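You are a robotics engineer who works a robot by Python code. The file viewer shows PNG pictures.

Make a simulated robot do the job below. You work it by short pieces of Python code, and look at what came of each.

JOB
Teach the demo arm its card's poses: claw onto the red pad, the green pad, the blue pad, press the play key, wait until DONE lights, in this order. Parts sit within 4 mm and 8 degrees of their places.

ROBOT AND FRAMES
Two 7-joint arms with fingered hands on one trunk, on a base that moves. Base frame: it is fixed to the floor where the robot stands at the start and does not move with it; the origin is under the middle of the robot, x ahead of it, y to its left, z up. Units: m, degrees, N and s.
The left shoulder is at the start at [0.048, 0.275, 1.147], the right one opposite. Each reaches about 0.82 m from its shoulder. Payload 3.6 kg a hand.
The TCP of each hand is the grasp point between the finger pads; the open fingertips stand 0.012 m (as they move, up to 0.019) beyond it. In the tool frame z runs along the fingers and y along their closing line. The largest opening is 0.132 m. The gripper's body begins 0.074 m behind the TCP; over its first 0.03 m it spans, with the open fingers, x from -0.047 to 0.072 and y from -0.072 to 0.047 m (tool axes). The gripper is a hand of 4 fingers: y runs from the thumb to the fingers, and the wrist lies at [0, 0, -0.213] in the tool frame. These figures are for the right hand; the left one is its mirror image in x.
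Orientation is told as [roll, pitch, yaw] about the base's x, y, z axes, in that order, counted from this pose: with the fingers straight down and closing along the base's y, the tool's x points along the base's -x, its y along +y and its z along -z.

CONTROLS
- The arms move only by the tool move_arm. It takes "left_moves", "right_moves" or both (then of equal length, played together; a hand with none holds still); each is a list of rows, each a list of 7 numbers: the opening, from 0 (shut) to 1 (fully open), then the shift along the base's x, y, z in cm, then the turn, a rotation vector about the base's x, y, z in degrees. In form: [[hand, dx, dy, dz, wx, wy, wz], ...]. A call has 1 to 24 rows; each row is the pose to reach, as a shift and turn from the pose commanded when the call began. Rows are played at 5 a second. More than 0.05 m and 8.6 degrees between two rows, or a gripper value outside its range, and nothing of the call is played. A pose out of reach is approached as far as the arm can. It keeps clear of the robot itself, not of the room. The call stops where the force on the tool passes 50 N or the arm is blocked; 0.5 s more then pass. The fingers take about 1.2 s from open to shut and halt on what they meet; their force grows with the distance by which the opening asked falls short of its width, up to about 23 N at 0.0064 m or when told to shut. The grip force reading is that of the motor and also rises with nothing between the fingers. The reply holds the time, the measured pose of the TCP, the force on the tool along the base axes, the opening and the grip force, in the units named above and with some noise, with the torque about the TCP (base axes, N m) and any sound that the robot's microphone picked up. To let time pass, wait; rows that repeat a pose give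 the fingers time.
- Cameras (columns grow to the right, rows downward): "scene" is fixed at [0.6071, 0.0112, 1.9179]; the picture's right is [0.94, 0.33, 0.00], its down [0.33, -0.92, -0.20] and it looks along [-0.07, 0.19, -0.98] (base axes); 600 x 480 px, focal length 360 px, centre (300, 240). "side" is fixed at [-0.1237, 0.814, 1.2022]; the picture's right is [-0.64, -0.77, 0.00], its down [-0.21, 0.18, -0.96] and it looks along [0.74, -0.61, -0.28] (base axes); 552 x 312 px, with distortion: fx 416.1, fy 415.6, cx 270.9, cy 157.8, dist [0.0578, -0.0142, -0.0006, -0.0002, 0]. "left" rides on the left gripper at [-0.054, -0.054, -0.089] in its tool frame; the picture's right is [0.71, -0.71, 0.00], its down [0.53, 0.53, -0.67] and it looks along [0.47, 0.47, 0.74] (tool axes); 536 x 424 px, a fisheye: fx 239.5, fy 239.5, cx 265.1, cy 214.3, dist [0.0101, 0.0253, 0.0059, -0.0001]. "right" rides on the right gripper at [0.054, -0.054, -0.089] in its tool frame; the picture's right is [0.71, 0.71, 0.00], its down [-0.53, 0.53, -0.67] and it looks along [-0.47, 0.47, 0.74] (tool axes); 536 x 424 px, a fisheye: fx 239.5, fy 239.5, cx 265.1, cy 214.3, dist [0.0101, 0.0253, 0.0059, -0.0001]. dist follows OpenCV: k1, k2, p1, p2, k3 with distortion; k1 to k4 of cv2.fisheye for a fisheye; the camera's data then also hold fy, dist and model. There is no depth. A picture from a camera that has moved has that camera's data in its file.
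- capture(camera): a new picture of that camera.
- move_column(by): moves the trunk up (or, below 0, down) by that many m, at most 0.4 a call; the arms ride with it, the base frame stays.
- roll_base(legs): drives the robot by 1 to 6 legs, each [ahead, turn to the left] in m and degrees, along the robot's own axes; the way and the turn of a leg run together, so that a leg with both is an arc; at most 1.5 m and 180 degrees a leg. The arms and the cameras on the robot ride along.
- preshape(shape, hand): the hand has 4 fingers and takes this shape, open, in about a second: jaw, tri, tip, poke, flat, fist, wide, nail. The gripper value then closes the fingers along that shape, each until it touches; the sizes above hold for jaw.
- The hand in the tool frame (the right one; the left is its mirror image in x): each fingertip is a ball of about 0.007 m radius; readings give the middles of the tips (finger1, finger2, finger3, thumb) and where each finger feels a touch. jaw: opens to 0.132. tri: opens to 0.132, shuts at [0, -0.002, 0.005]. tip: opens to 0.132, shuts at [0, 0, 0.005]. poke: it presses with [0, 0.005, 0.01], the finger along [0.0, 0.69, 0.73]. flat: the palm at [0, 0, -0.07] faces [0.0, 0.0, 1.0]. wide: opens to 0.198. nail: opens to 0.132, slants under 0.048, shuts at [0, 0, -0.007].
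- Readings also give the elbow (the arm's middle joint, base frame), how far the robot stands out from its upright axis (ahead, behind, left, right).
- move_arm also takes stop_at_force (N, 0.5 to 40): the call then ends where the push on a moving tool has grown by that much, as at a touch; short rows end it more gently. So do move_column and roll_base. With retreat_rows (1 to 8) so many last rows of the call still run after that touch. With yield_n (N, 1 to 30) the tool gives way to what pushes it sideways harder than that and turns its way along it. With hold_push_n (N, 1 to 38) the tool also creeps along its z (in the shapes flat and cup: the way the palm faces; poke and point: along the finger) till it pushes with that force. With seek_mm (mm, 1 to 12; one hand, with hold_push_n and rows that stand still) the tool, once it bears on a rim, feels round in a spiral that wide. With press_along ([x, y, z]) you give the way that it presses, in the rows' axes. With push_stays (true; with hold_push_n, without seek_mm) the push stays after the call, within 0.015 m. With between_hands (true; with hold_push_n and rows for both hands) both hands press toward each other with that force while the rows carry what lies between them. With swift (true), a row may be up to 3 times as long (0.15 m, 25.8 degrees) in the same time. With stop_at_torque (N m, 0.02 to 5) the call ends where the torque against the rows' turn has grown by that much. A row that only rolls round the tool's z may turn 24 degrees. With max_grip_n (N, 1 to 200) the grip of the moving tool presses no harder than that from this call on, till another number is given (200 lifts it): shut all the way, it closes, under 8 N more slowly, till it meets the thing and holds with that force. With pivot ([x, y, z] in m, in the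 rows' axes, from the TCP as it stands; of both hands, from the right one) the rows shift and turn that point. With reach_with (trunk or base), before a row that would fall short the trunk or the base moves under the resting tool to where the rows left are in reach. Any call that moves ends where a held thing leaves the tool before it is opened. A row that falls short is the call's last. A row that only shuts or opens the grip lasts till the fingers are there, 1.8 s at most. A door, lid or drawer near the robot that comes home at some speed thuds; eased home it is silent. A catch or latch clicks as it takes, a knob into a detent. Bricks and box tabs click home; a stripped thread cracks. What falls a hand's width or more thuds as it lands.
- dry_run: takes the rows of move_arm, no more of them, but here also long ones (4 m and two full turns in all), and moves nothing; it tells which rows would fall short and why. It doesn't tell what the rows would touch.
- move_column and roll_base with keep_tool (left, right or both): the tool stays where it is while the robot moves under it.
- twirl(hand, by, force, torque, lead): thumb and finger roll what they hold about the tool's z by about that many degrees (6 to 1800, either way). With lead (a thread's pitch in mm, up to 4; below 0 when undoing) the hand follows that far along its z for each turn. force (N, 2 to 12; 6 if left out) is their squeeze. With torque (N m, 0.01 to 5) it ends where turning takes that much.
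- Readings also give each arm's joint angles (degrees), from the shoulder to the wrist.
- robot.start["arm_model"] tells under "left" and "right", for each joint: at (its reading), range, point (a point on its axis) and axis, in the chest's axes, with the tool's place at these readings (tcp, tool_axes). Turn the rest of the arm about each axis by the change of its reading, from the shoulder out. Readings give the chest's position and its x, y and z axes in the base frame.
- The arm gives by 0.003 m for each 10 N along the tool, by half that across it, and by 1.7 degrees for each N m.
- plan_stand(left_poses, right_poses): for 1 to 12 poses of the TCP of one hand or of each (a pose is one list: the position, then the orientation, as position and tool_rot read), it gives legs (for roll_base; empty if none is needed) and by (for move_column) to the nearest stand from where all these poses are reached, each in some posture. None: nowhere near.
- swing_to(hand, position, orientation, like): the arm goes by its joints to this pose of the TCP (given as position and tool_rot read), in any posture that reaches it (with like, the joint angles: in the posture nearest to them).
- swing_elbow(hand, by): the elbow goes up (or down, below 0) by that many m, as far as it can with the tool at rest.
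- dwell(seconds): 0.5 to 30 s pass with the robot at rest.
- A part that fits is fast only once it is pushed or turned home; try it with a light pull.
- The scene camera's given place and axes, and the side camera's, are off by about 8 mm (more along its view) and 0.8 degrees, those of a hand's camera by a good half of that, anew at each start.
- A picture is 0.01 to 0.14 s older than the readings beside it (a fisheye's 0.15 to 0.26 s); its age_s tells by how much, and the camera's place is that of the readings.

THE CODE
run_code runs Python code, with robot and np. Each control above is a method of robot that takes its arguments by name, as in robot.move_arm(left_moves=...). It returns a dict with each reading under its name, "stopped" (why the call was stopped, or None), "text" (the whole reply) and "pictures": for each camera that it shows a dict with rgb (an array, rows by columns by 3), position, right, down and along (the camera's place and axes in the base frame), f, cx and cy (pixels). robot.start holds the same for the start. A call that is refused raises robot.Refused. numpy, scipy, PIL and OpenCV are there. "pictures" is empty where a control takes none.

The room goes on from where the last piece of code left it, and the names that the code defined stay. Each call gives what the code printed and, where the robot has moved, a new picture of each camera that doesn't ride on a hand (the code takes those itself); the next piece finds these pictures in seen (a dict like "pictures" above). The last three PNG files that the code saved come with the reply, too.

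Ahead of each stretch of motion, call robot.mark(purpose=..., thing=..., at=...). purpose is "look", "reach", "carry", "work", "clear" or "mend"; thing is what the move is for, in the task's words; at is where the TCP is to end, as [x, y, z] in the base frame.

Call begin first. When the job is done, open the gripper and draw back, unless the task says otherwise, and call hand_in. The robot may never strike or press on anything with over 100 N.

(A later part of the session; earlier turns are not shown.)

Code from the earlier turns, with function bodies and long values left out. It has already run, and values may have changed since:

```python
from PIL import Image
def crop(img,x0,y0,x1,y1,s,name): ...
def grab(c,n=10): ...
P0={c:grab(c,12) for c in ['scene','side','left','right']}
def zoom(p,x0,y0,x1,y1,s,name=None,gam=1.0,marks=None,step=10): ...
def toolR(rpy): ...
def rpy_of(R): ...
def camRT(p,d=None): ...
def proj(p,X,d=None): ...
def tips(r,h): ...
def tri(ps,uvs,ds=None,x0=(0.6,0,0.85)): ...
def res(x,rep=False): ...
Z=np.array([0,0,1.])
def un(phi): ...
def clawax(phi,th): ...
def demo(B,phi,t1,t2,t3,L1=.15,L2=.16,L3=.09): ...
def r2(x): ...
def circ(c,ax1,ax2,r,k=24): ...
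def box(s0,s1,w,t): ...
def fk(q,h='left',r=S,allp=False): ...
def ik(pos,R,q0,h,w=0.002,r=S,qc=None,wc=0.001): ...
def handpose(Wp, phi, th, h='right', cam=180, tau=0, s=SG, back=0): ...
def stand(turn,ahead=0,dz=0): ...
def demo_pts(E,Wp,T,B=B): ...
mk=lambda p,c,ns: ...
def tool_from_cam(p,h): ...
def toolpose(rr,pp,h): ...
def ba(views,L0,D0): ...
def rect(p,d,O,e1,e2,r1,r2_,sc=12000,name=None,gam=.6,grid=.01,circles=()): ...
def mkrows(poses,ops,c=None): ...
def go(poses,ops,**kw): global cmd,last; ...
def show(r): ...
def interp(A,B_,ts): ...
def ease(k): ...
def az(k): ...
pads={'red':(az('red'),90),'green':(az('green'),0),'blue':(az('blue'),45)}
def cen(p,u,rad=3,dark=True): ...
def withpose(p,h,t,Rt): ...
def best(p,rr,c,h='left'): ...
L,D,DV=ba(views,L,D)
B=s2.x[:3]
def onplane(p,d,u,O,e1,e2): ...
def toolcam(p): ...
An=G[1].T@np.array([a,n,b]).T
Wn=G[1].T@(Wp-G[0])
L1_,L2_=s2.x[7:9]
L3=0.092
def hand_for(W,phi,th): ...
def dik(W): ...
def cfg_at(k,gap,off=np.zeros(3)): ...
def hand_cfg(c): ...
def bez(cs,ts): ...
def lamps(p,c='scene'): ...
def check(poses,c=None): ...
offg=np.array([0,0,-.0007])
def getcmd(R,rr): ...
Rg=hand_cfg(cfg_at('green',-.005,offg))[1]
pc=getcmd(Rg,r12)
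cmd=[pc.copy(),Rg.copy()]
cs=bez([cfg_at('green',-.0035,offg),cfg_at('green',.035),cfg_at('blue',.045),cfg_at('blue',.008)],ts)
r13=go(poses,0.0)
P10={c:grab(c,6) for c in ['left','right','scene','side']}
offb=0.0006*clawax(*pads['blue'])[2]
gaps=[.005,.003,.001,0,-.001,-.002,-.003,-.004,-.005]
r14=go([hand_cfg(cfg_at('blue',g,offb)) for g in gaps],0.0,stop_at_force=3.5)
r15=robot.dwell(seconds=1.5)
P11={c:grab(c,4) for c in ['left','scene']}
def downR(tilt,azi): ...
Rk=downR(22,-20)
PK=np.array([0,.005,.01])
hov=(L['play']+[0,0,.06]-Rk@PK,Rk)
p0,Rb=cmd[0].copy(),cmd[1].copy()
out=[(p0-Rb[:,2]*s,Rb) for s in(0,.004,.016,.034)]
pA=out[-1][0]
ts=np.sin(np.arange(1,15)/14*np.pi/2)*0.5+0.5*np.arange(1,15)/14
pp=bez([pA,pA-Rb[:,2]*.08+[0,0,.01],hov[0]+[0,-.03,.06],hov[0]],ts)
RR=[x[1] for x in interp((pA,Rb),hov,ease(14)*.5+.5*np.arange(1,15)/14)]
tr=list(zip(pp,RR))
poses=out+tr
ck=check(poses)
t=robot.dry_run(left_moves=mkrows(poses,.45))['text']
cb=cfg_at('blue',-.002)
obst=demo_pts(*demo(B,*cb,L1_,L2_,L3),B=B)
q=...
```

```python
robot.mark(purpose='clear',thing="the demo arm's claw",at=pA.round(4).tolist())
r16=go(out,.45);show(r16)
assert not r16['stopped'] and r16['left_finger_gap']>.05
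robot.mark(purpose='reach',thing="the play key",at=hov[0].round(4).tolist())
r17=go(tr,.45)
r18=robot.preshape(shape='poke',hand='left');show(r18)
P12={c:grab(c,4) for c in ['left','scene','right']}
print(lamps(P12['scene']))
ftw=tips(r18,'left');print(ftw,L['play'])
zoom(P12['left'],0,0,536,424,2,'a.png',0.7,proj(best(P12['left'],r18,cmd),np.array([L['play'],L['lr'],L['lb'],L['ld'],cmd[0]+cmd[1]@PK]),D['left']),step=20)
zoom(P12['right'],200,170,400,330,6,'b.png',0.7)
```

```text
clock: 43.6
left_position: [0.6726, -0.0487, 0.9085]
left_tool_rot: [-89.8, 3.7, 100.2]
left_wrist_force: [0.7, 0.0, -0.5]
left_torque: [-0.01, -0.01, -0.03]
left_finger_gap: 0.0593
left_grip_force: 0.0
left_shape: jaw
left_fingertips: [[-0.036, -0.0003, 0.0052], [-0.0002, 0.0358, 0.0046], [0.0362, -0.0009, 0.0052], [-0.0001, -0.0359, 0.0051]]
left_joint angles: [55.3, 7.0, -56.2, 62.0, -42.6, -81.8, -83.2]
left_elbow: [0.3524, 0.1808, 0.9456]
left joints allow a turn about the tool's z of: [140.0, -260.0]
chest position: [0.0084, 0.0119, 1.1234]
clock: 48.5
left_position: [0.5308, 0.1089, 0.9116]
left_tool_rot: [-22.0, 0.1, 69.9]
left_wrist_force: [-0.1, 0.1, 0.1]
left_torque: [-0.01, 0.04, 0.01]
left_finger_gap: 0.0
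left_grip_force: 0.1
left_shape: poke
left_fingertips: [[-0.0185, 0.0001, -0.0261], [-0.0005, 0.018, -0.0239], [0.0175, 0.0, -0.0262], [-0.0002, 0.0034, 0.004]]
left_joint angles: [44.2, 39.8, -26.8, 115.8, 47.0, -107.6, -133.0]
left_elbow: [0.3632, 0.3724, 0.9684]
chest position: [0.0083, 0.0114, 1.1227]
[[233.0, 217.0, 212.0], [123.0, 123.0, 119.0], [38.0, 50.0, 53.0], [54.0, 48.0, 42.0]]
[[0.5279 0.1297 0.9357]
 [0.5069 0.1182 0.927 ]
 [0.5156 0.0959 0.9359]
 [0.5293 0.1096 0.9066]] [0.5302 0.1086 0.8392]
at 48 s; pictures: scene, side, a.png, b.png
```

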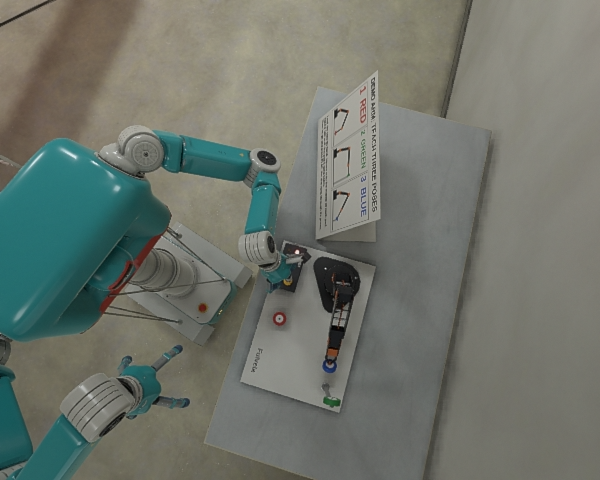

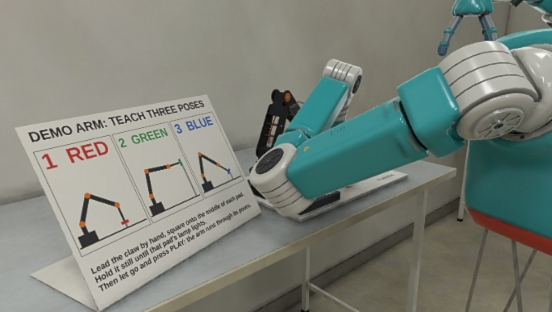

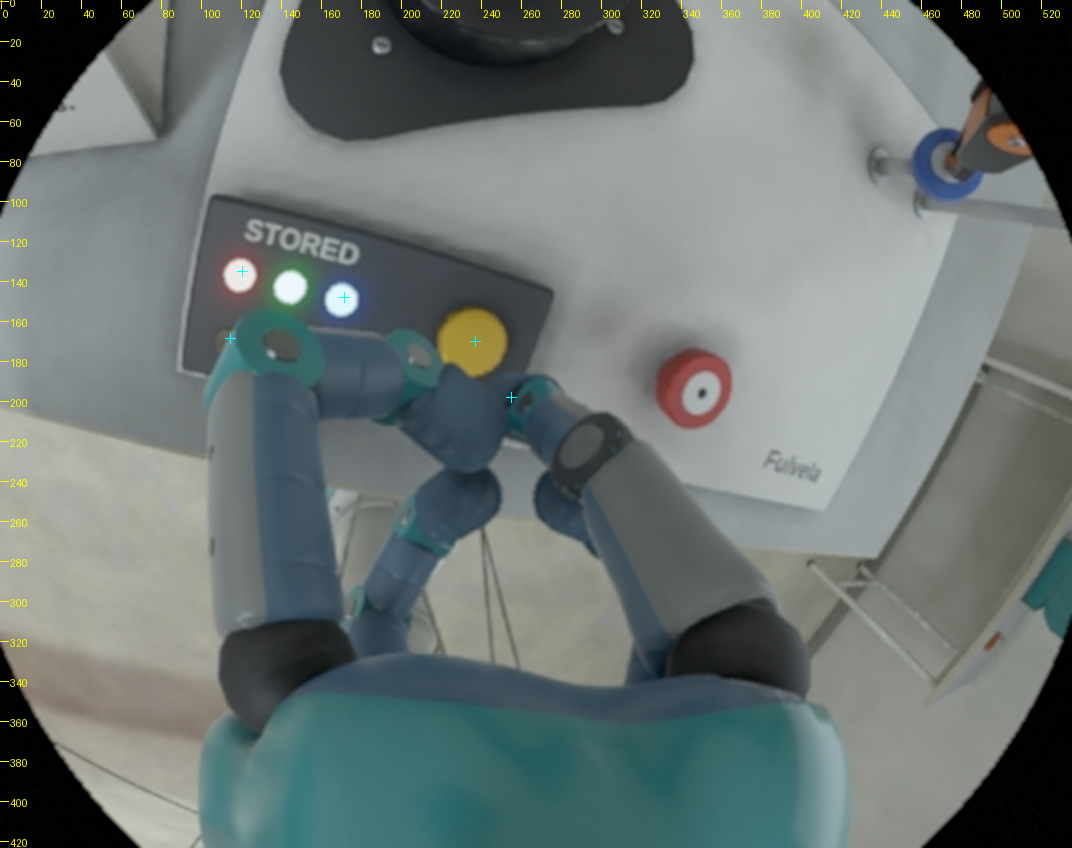

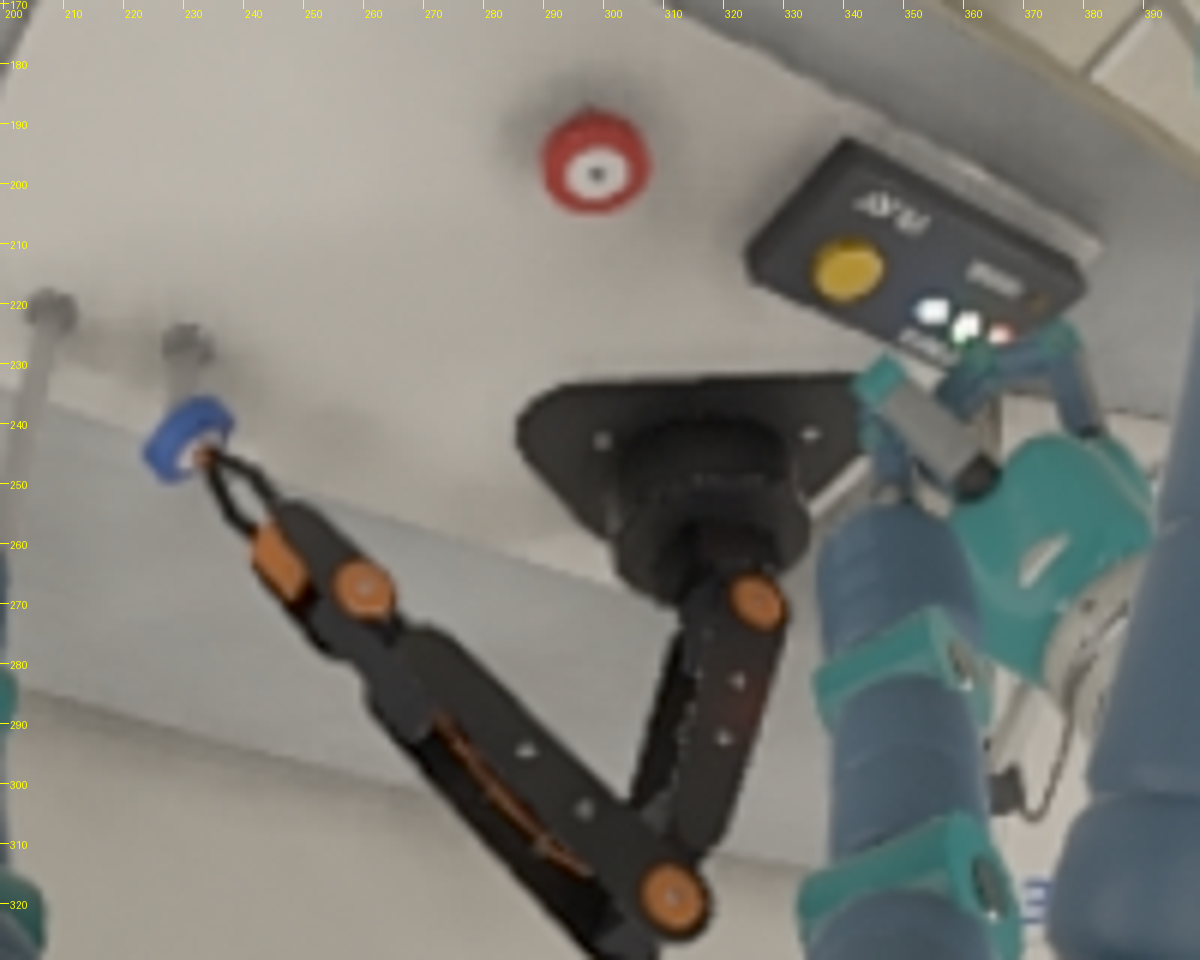

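```python
pk=L['play']-Rk@PK
down=[(pk+[0,0,h],Rk) for h in(.048,.036,.024,.014,.007,.003,.001,-.001,-.003,-.005,-.007,-.009)]
pe=down[-1][0]
back=[(pe+np.array(d),downR(t,-20)) for d,t in [((0,0,.012),22),((-.002,.001,.038),23),((-.012,.005,.066),27),((-.028,.012,.092),32),((-.044,.019,.110),37),((-.054,.023,.119),40),((-.057,.024,.122),41)]]
poses=down+back;print(check(poses))
t=robot.dry_run(left_moves=mkrows(poses,1.))['text'];print(t);assert 'every row is in reach' in t
robot.mark(purpose='work',thing="the play key",at=pk.round(4).tolist())
r19=go(poses,1.,stop_at_force=7,retreat_rows=len(back));show(r19)
Q=[]
for i in range(3):
    Q.append(robot.capture(camera='scene')['pictures']['scene']);print(lamps(Q[-1]))
pr=robot.capture(camera='right')['pictures']['right']
zoom(pr,170,170,400,330,5,'b.png',0.7)
```

```text
(np.float64(0.031320919526731675), np.float64(5.000000000000004))
every row is in reach
left fingertips at the last pose, as now bent (base frame): [[0.464, 0.155, 0.983], [0.446, 0.142, 0.969], [0.452, 0.121, 0.983], [0.474, 0.132, 0.958]]
clock: 53.9
left_position: [0.4739, 0.1326, 0.9718]
left_tool_rot: [-41.1, 0.1, 70.1]
left_wrist_force: [0.1, -0.5, -1.2]
left_torque: [0.0, -0.01, 0.01]
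left_finger_gap: 0.0
left_grip_force: 0.0
left_shape: poke
left_fingertips: [[-0.0191, -0.0001, -0.0273], [-0.0005, 0.0195, -0.0272], [0.0182, -0.0003, -0.0272], [0.0002, 0.0005, 0.0047]]
left_joint angles: [43.0, 56.3, -30.4, 142.9, 44.3, -101.0, -114.7]
left_elbow: [0.35, 0.4471, 1.0168]
left joints allow a turn about the tool's z of: [70.0, -300.0]
a touch in row 11; it went on from row 13
chest position: [0.0082, 0.0118, 1.1237]
heard: click
[[233.0, 218.0, 212.0], [210.0, 235.0, 218.0], [209.0, 228.0, 242.0], [56.0, 54.0, 46.0]]
[[232.0, 218.0, 212.0], [210.0, 236.0, 218.0], [209.0, 229.0, 242.0], [58.0, 54.0, 47.0]]
[[232.0, 218.0, 212.0], [210.0, 236.0, 219.0], [209.0, 229.0, 242.0], [57.0, 53.0, 46.0]]
at 55 s; pictures: scene, side, b.png
```

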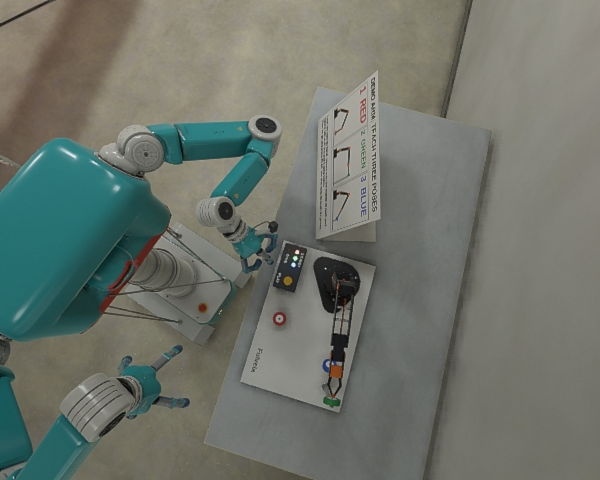

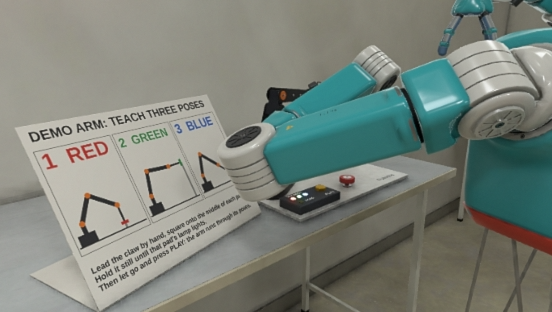

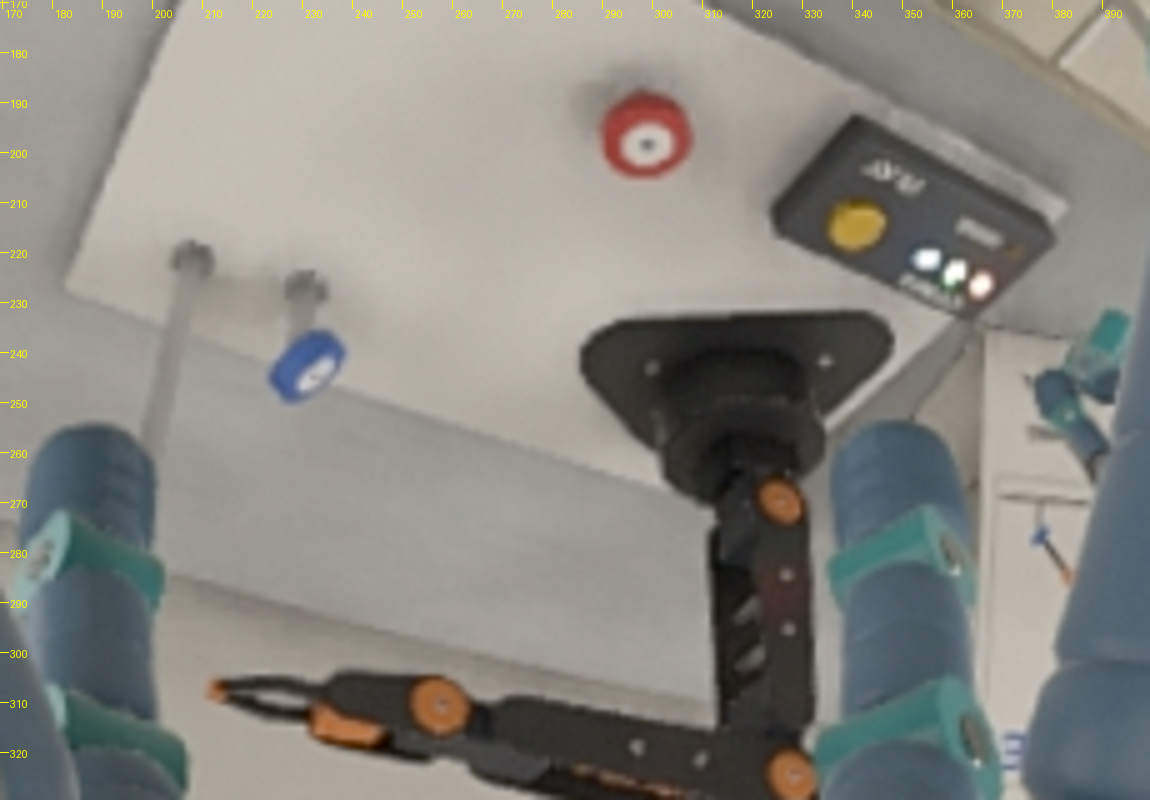

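```python
for i in range(8):
    r20=robot.dwell(seconds=2)
    p=robot.capture(camera='scene')['pictures']['scene'];lp=lamps(p);print(r20['clock'],lp,[l for l in r20['text'].split('\n') if 'heard' in l])
    if lp[3][0]>150: break
PF={c:grab(c,4) for c in ['left','scene','right']}
zoom(PF['left'],0,0,536,424,2,'a.png',0.8,step=20)
zoom(PF['right'],170,170,400,330,5,'b.png',0.7)
Image.fromarray(np.hstack([np.array(zoom(x,230,60,400,425,3)) for x in(P0['scene'],PF['scene'])])).save('c.png')
```

```text
56.9 [[233.0, 219.0, 212.0], [211.0, 235.0, 219.0], [210.0, 229.0, 243.0], [225.0, 227.0, 218.0]] []
at 57 s; pictures: scene, side, a.png, b.png, c.png
```

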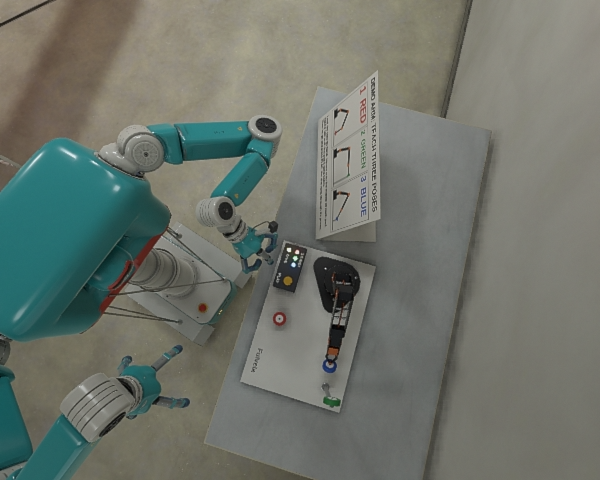

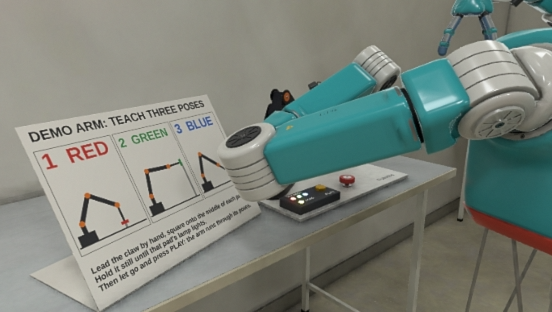

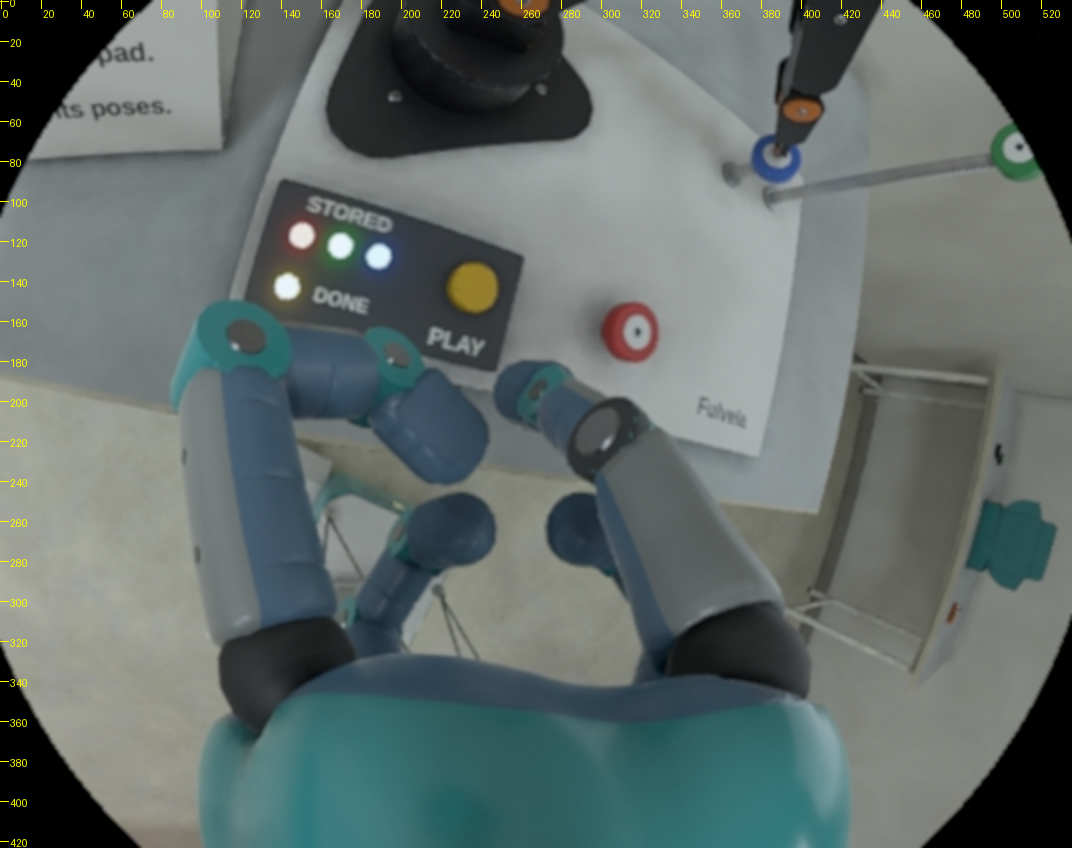

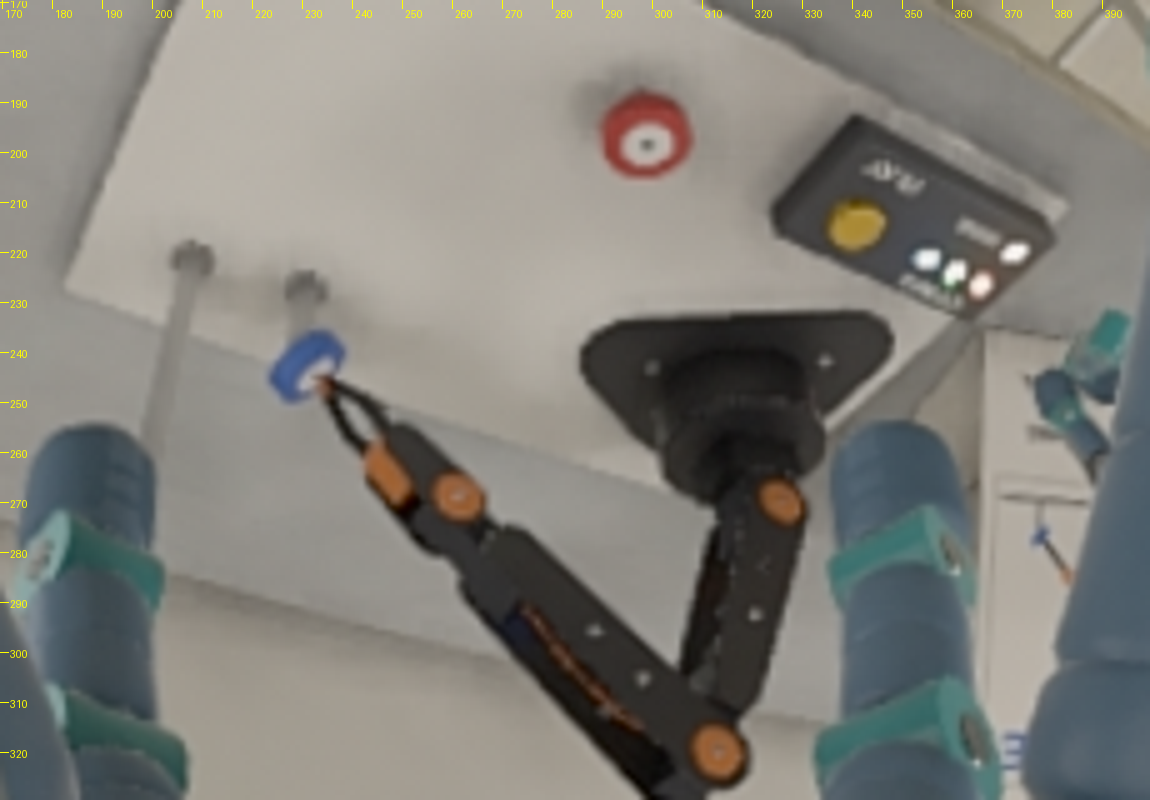

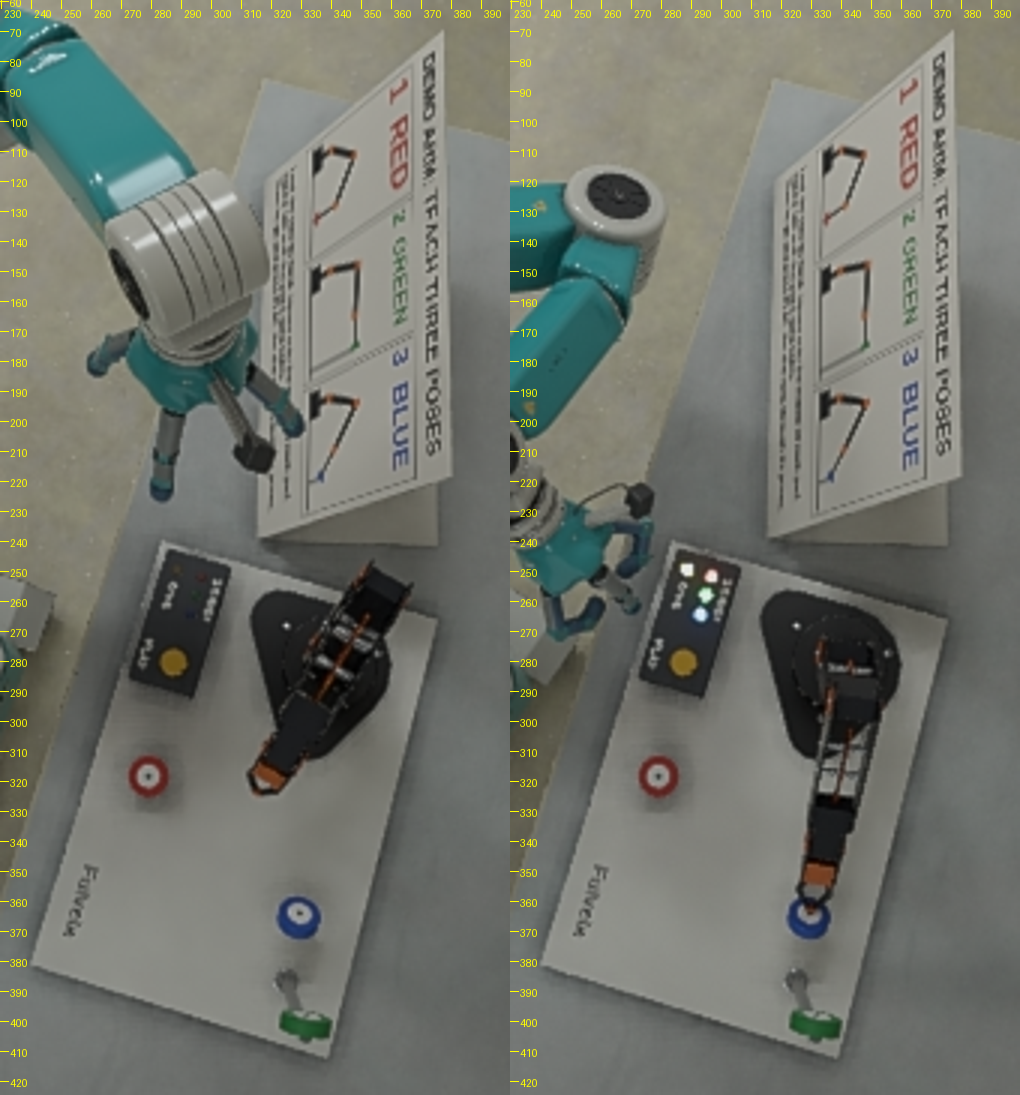

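```python
robot.mark(purpose='clear',thing="the play key",at=list(r20['left_position']))
r21=robot.preshape(shape='jaw',hand='left');show(r21)
p=robot.capture(camera='left')['pictures']['left'];zoom(p,0,0,536,424,2,'a.png',0.8,step=20)
print(lamps(robot.capture(camera='scene')['pictures']['scene']))
```

```text
clock: 57.8
left_position: [0.4742, 0.1323, 0.9716]
left_tool_rot: [-40.9, 0.1, 70.0]
left_wrist_force: [-0.4, -0.5, 0.3]
left_torque: [0.01, -0.03, 0.02]
left_finger_gap: 0.1305
left_grip_force: 0.1
left_shape: jaw
left_fingertips: [[-0.071, 0.0004, 0.0064], [0.0004, 0.0719, 0.0052], [0.0703, 0.0001, 0.0046], [0.0002, -0.0691, 0.0072]]
left_joint angles: [43.0, 56.2, -30.4, 142.8, 44.4, -101.0, -114.7]
left_elbow: [0.35, 0.4471, 1.0168]
chest position: [0.0082, 0.0117, 1.1237]
[[233.0, 218.0, 212.0], [210.0, 235.0, 218.0], [209.0, 229.0, 242.0], [226.0, 227.0, 219.0]]
at 58 s; pictures: scene, side, a.png
```

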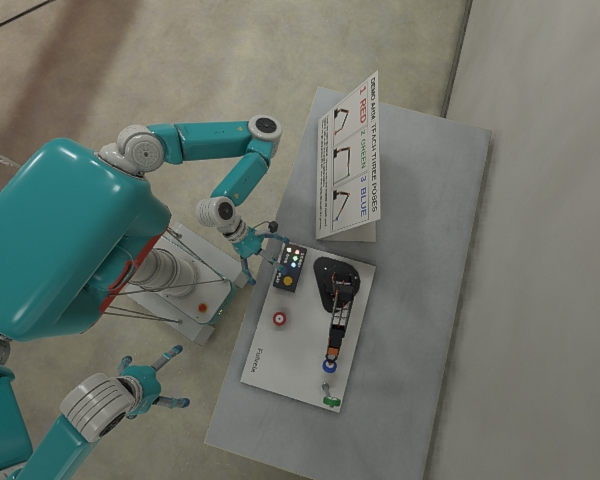

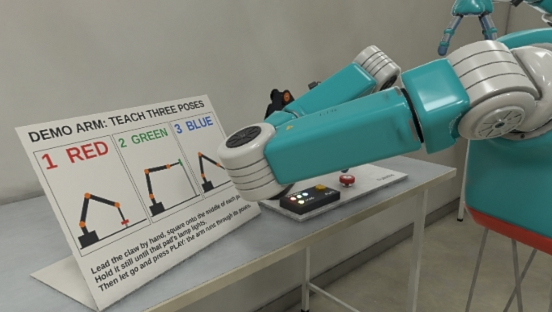

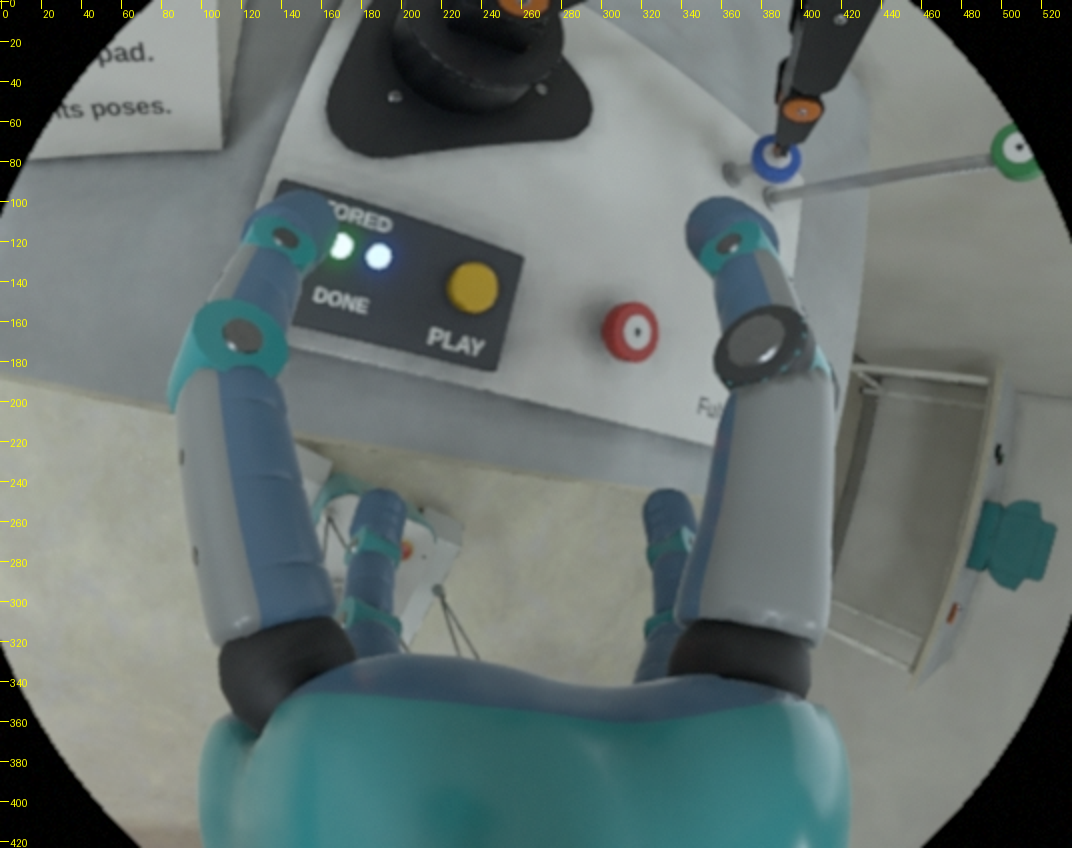

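Request:
hand_in()

```text
Handed in.
```

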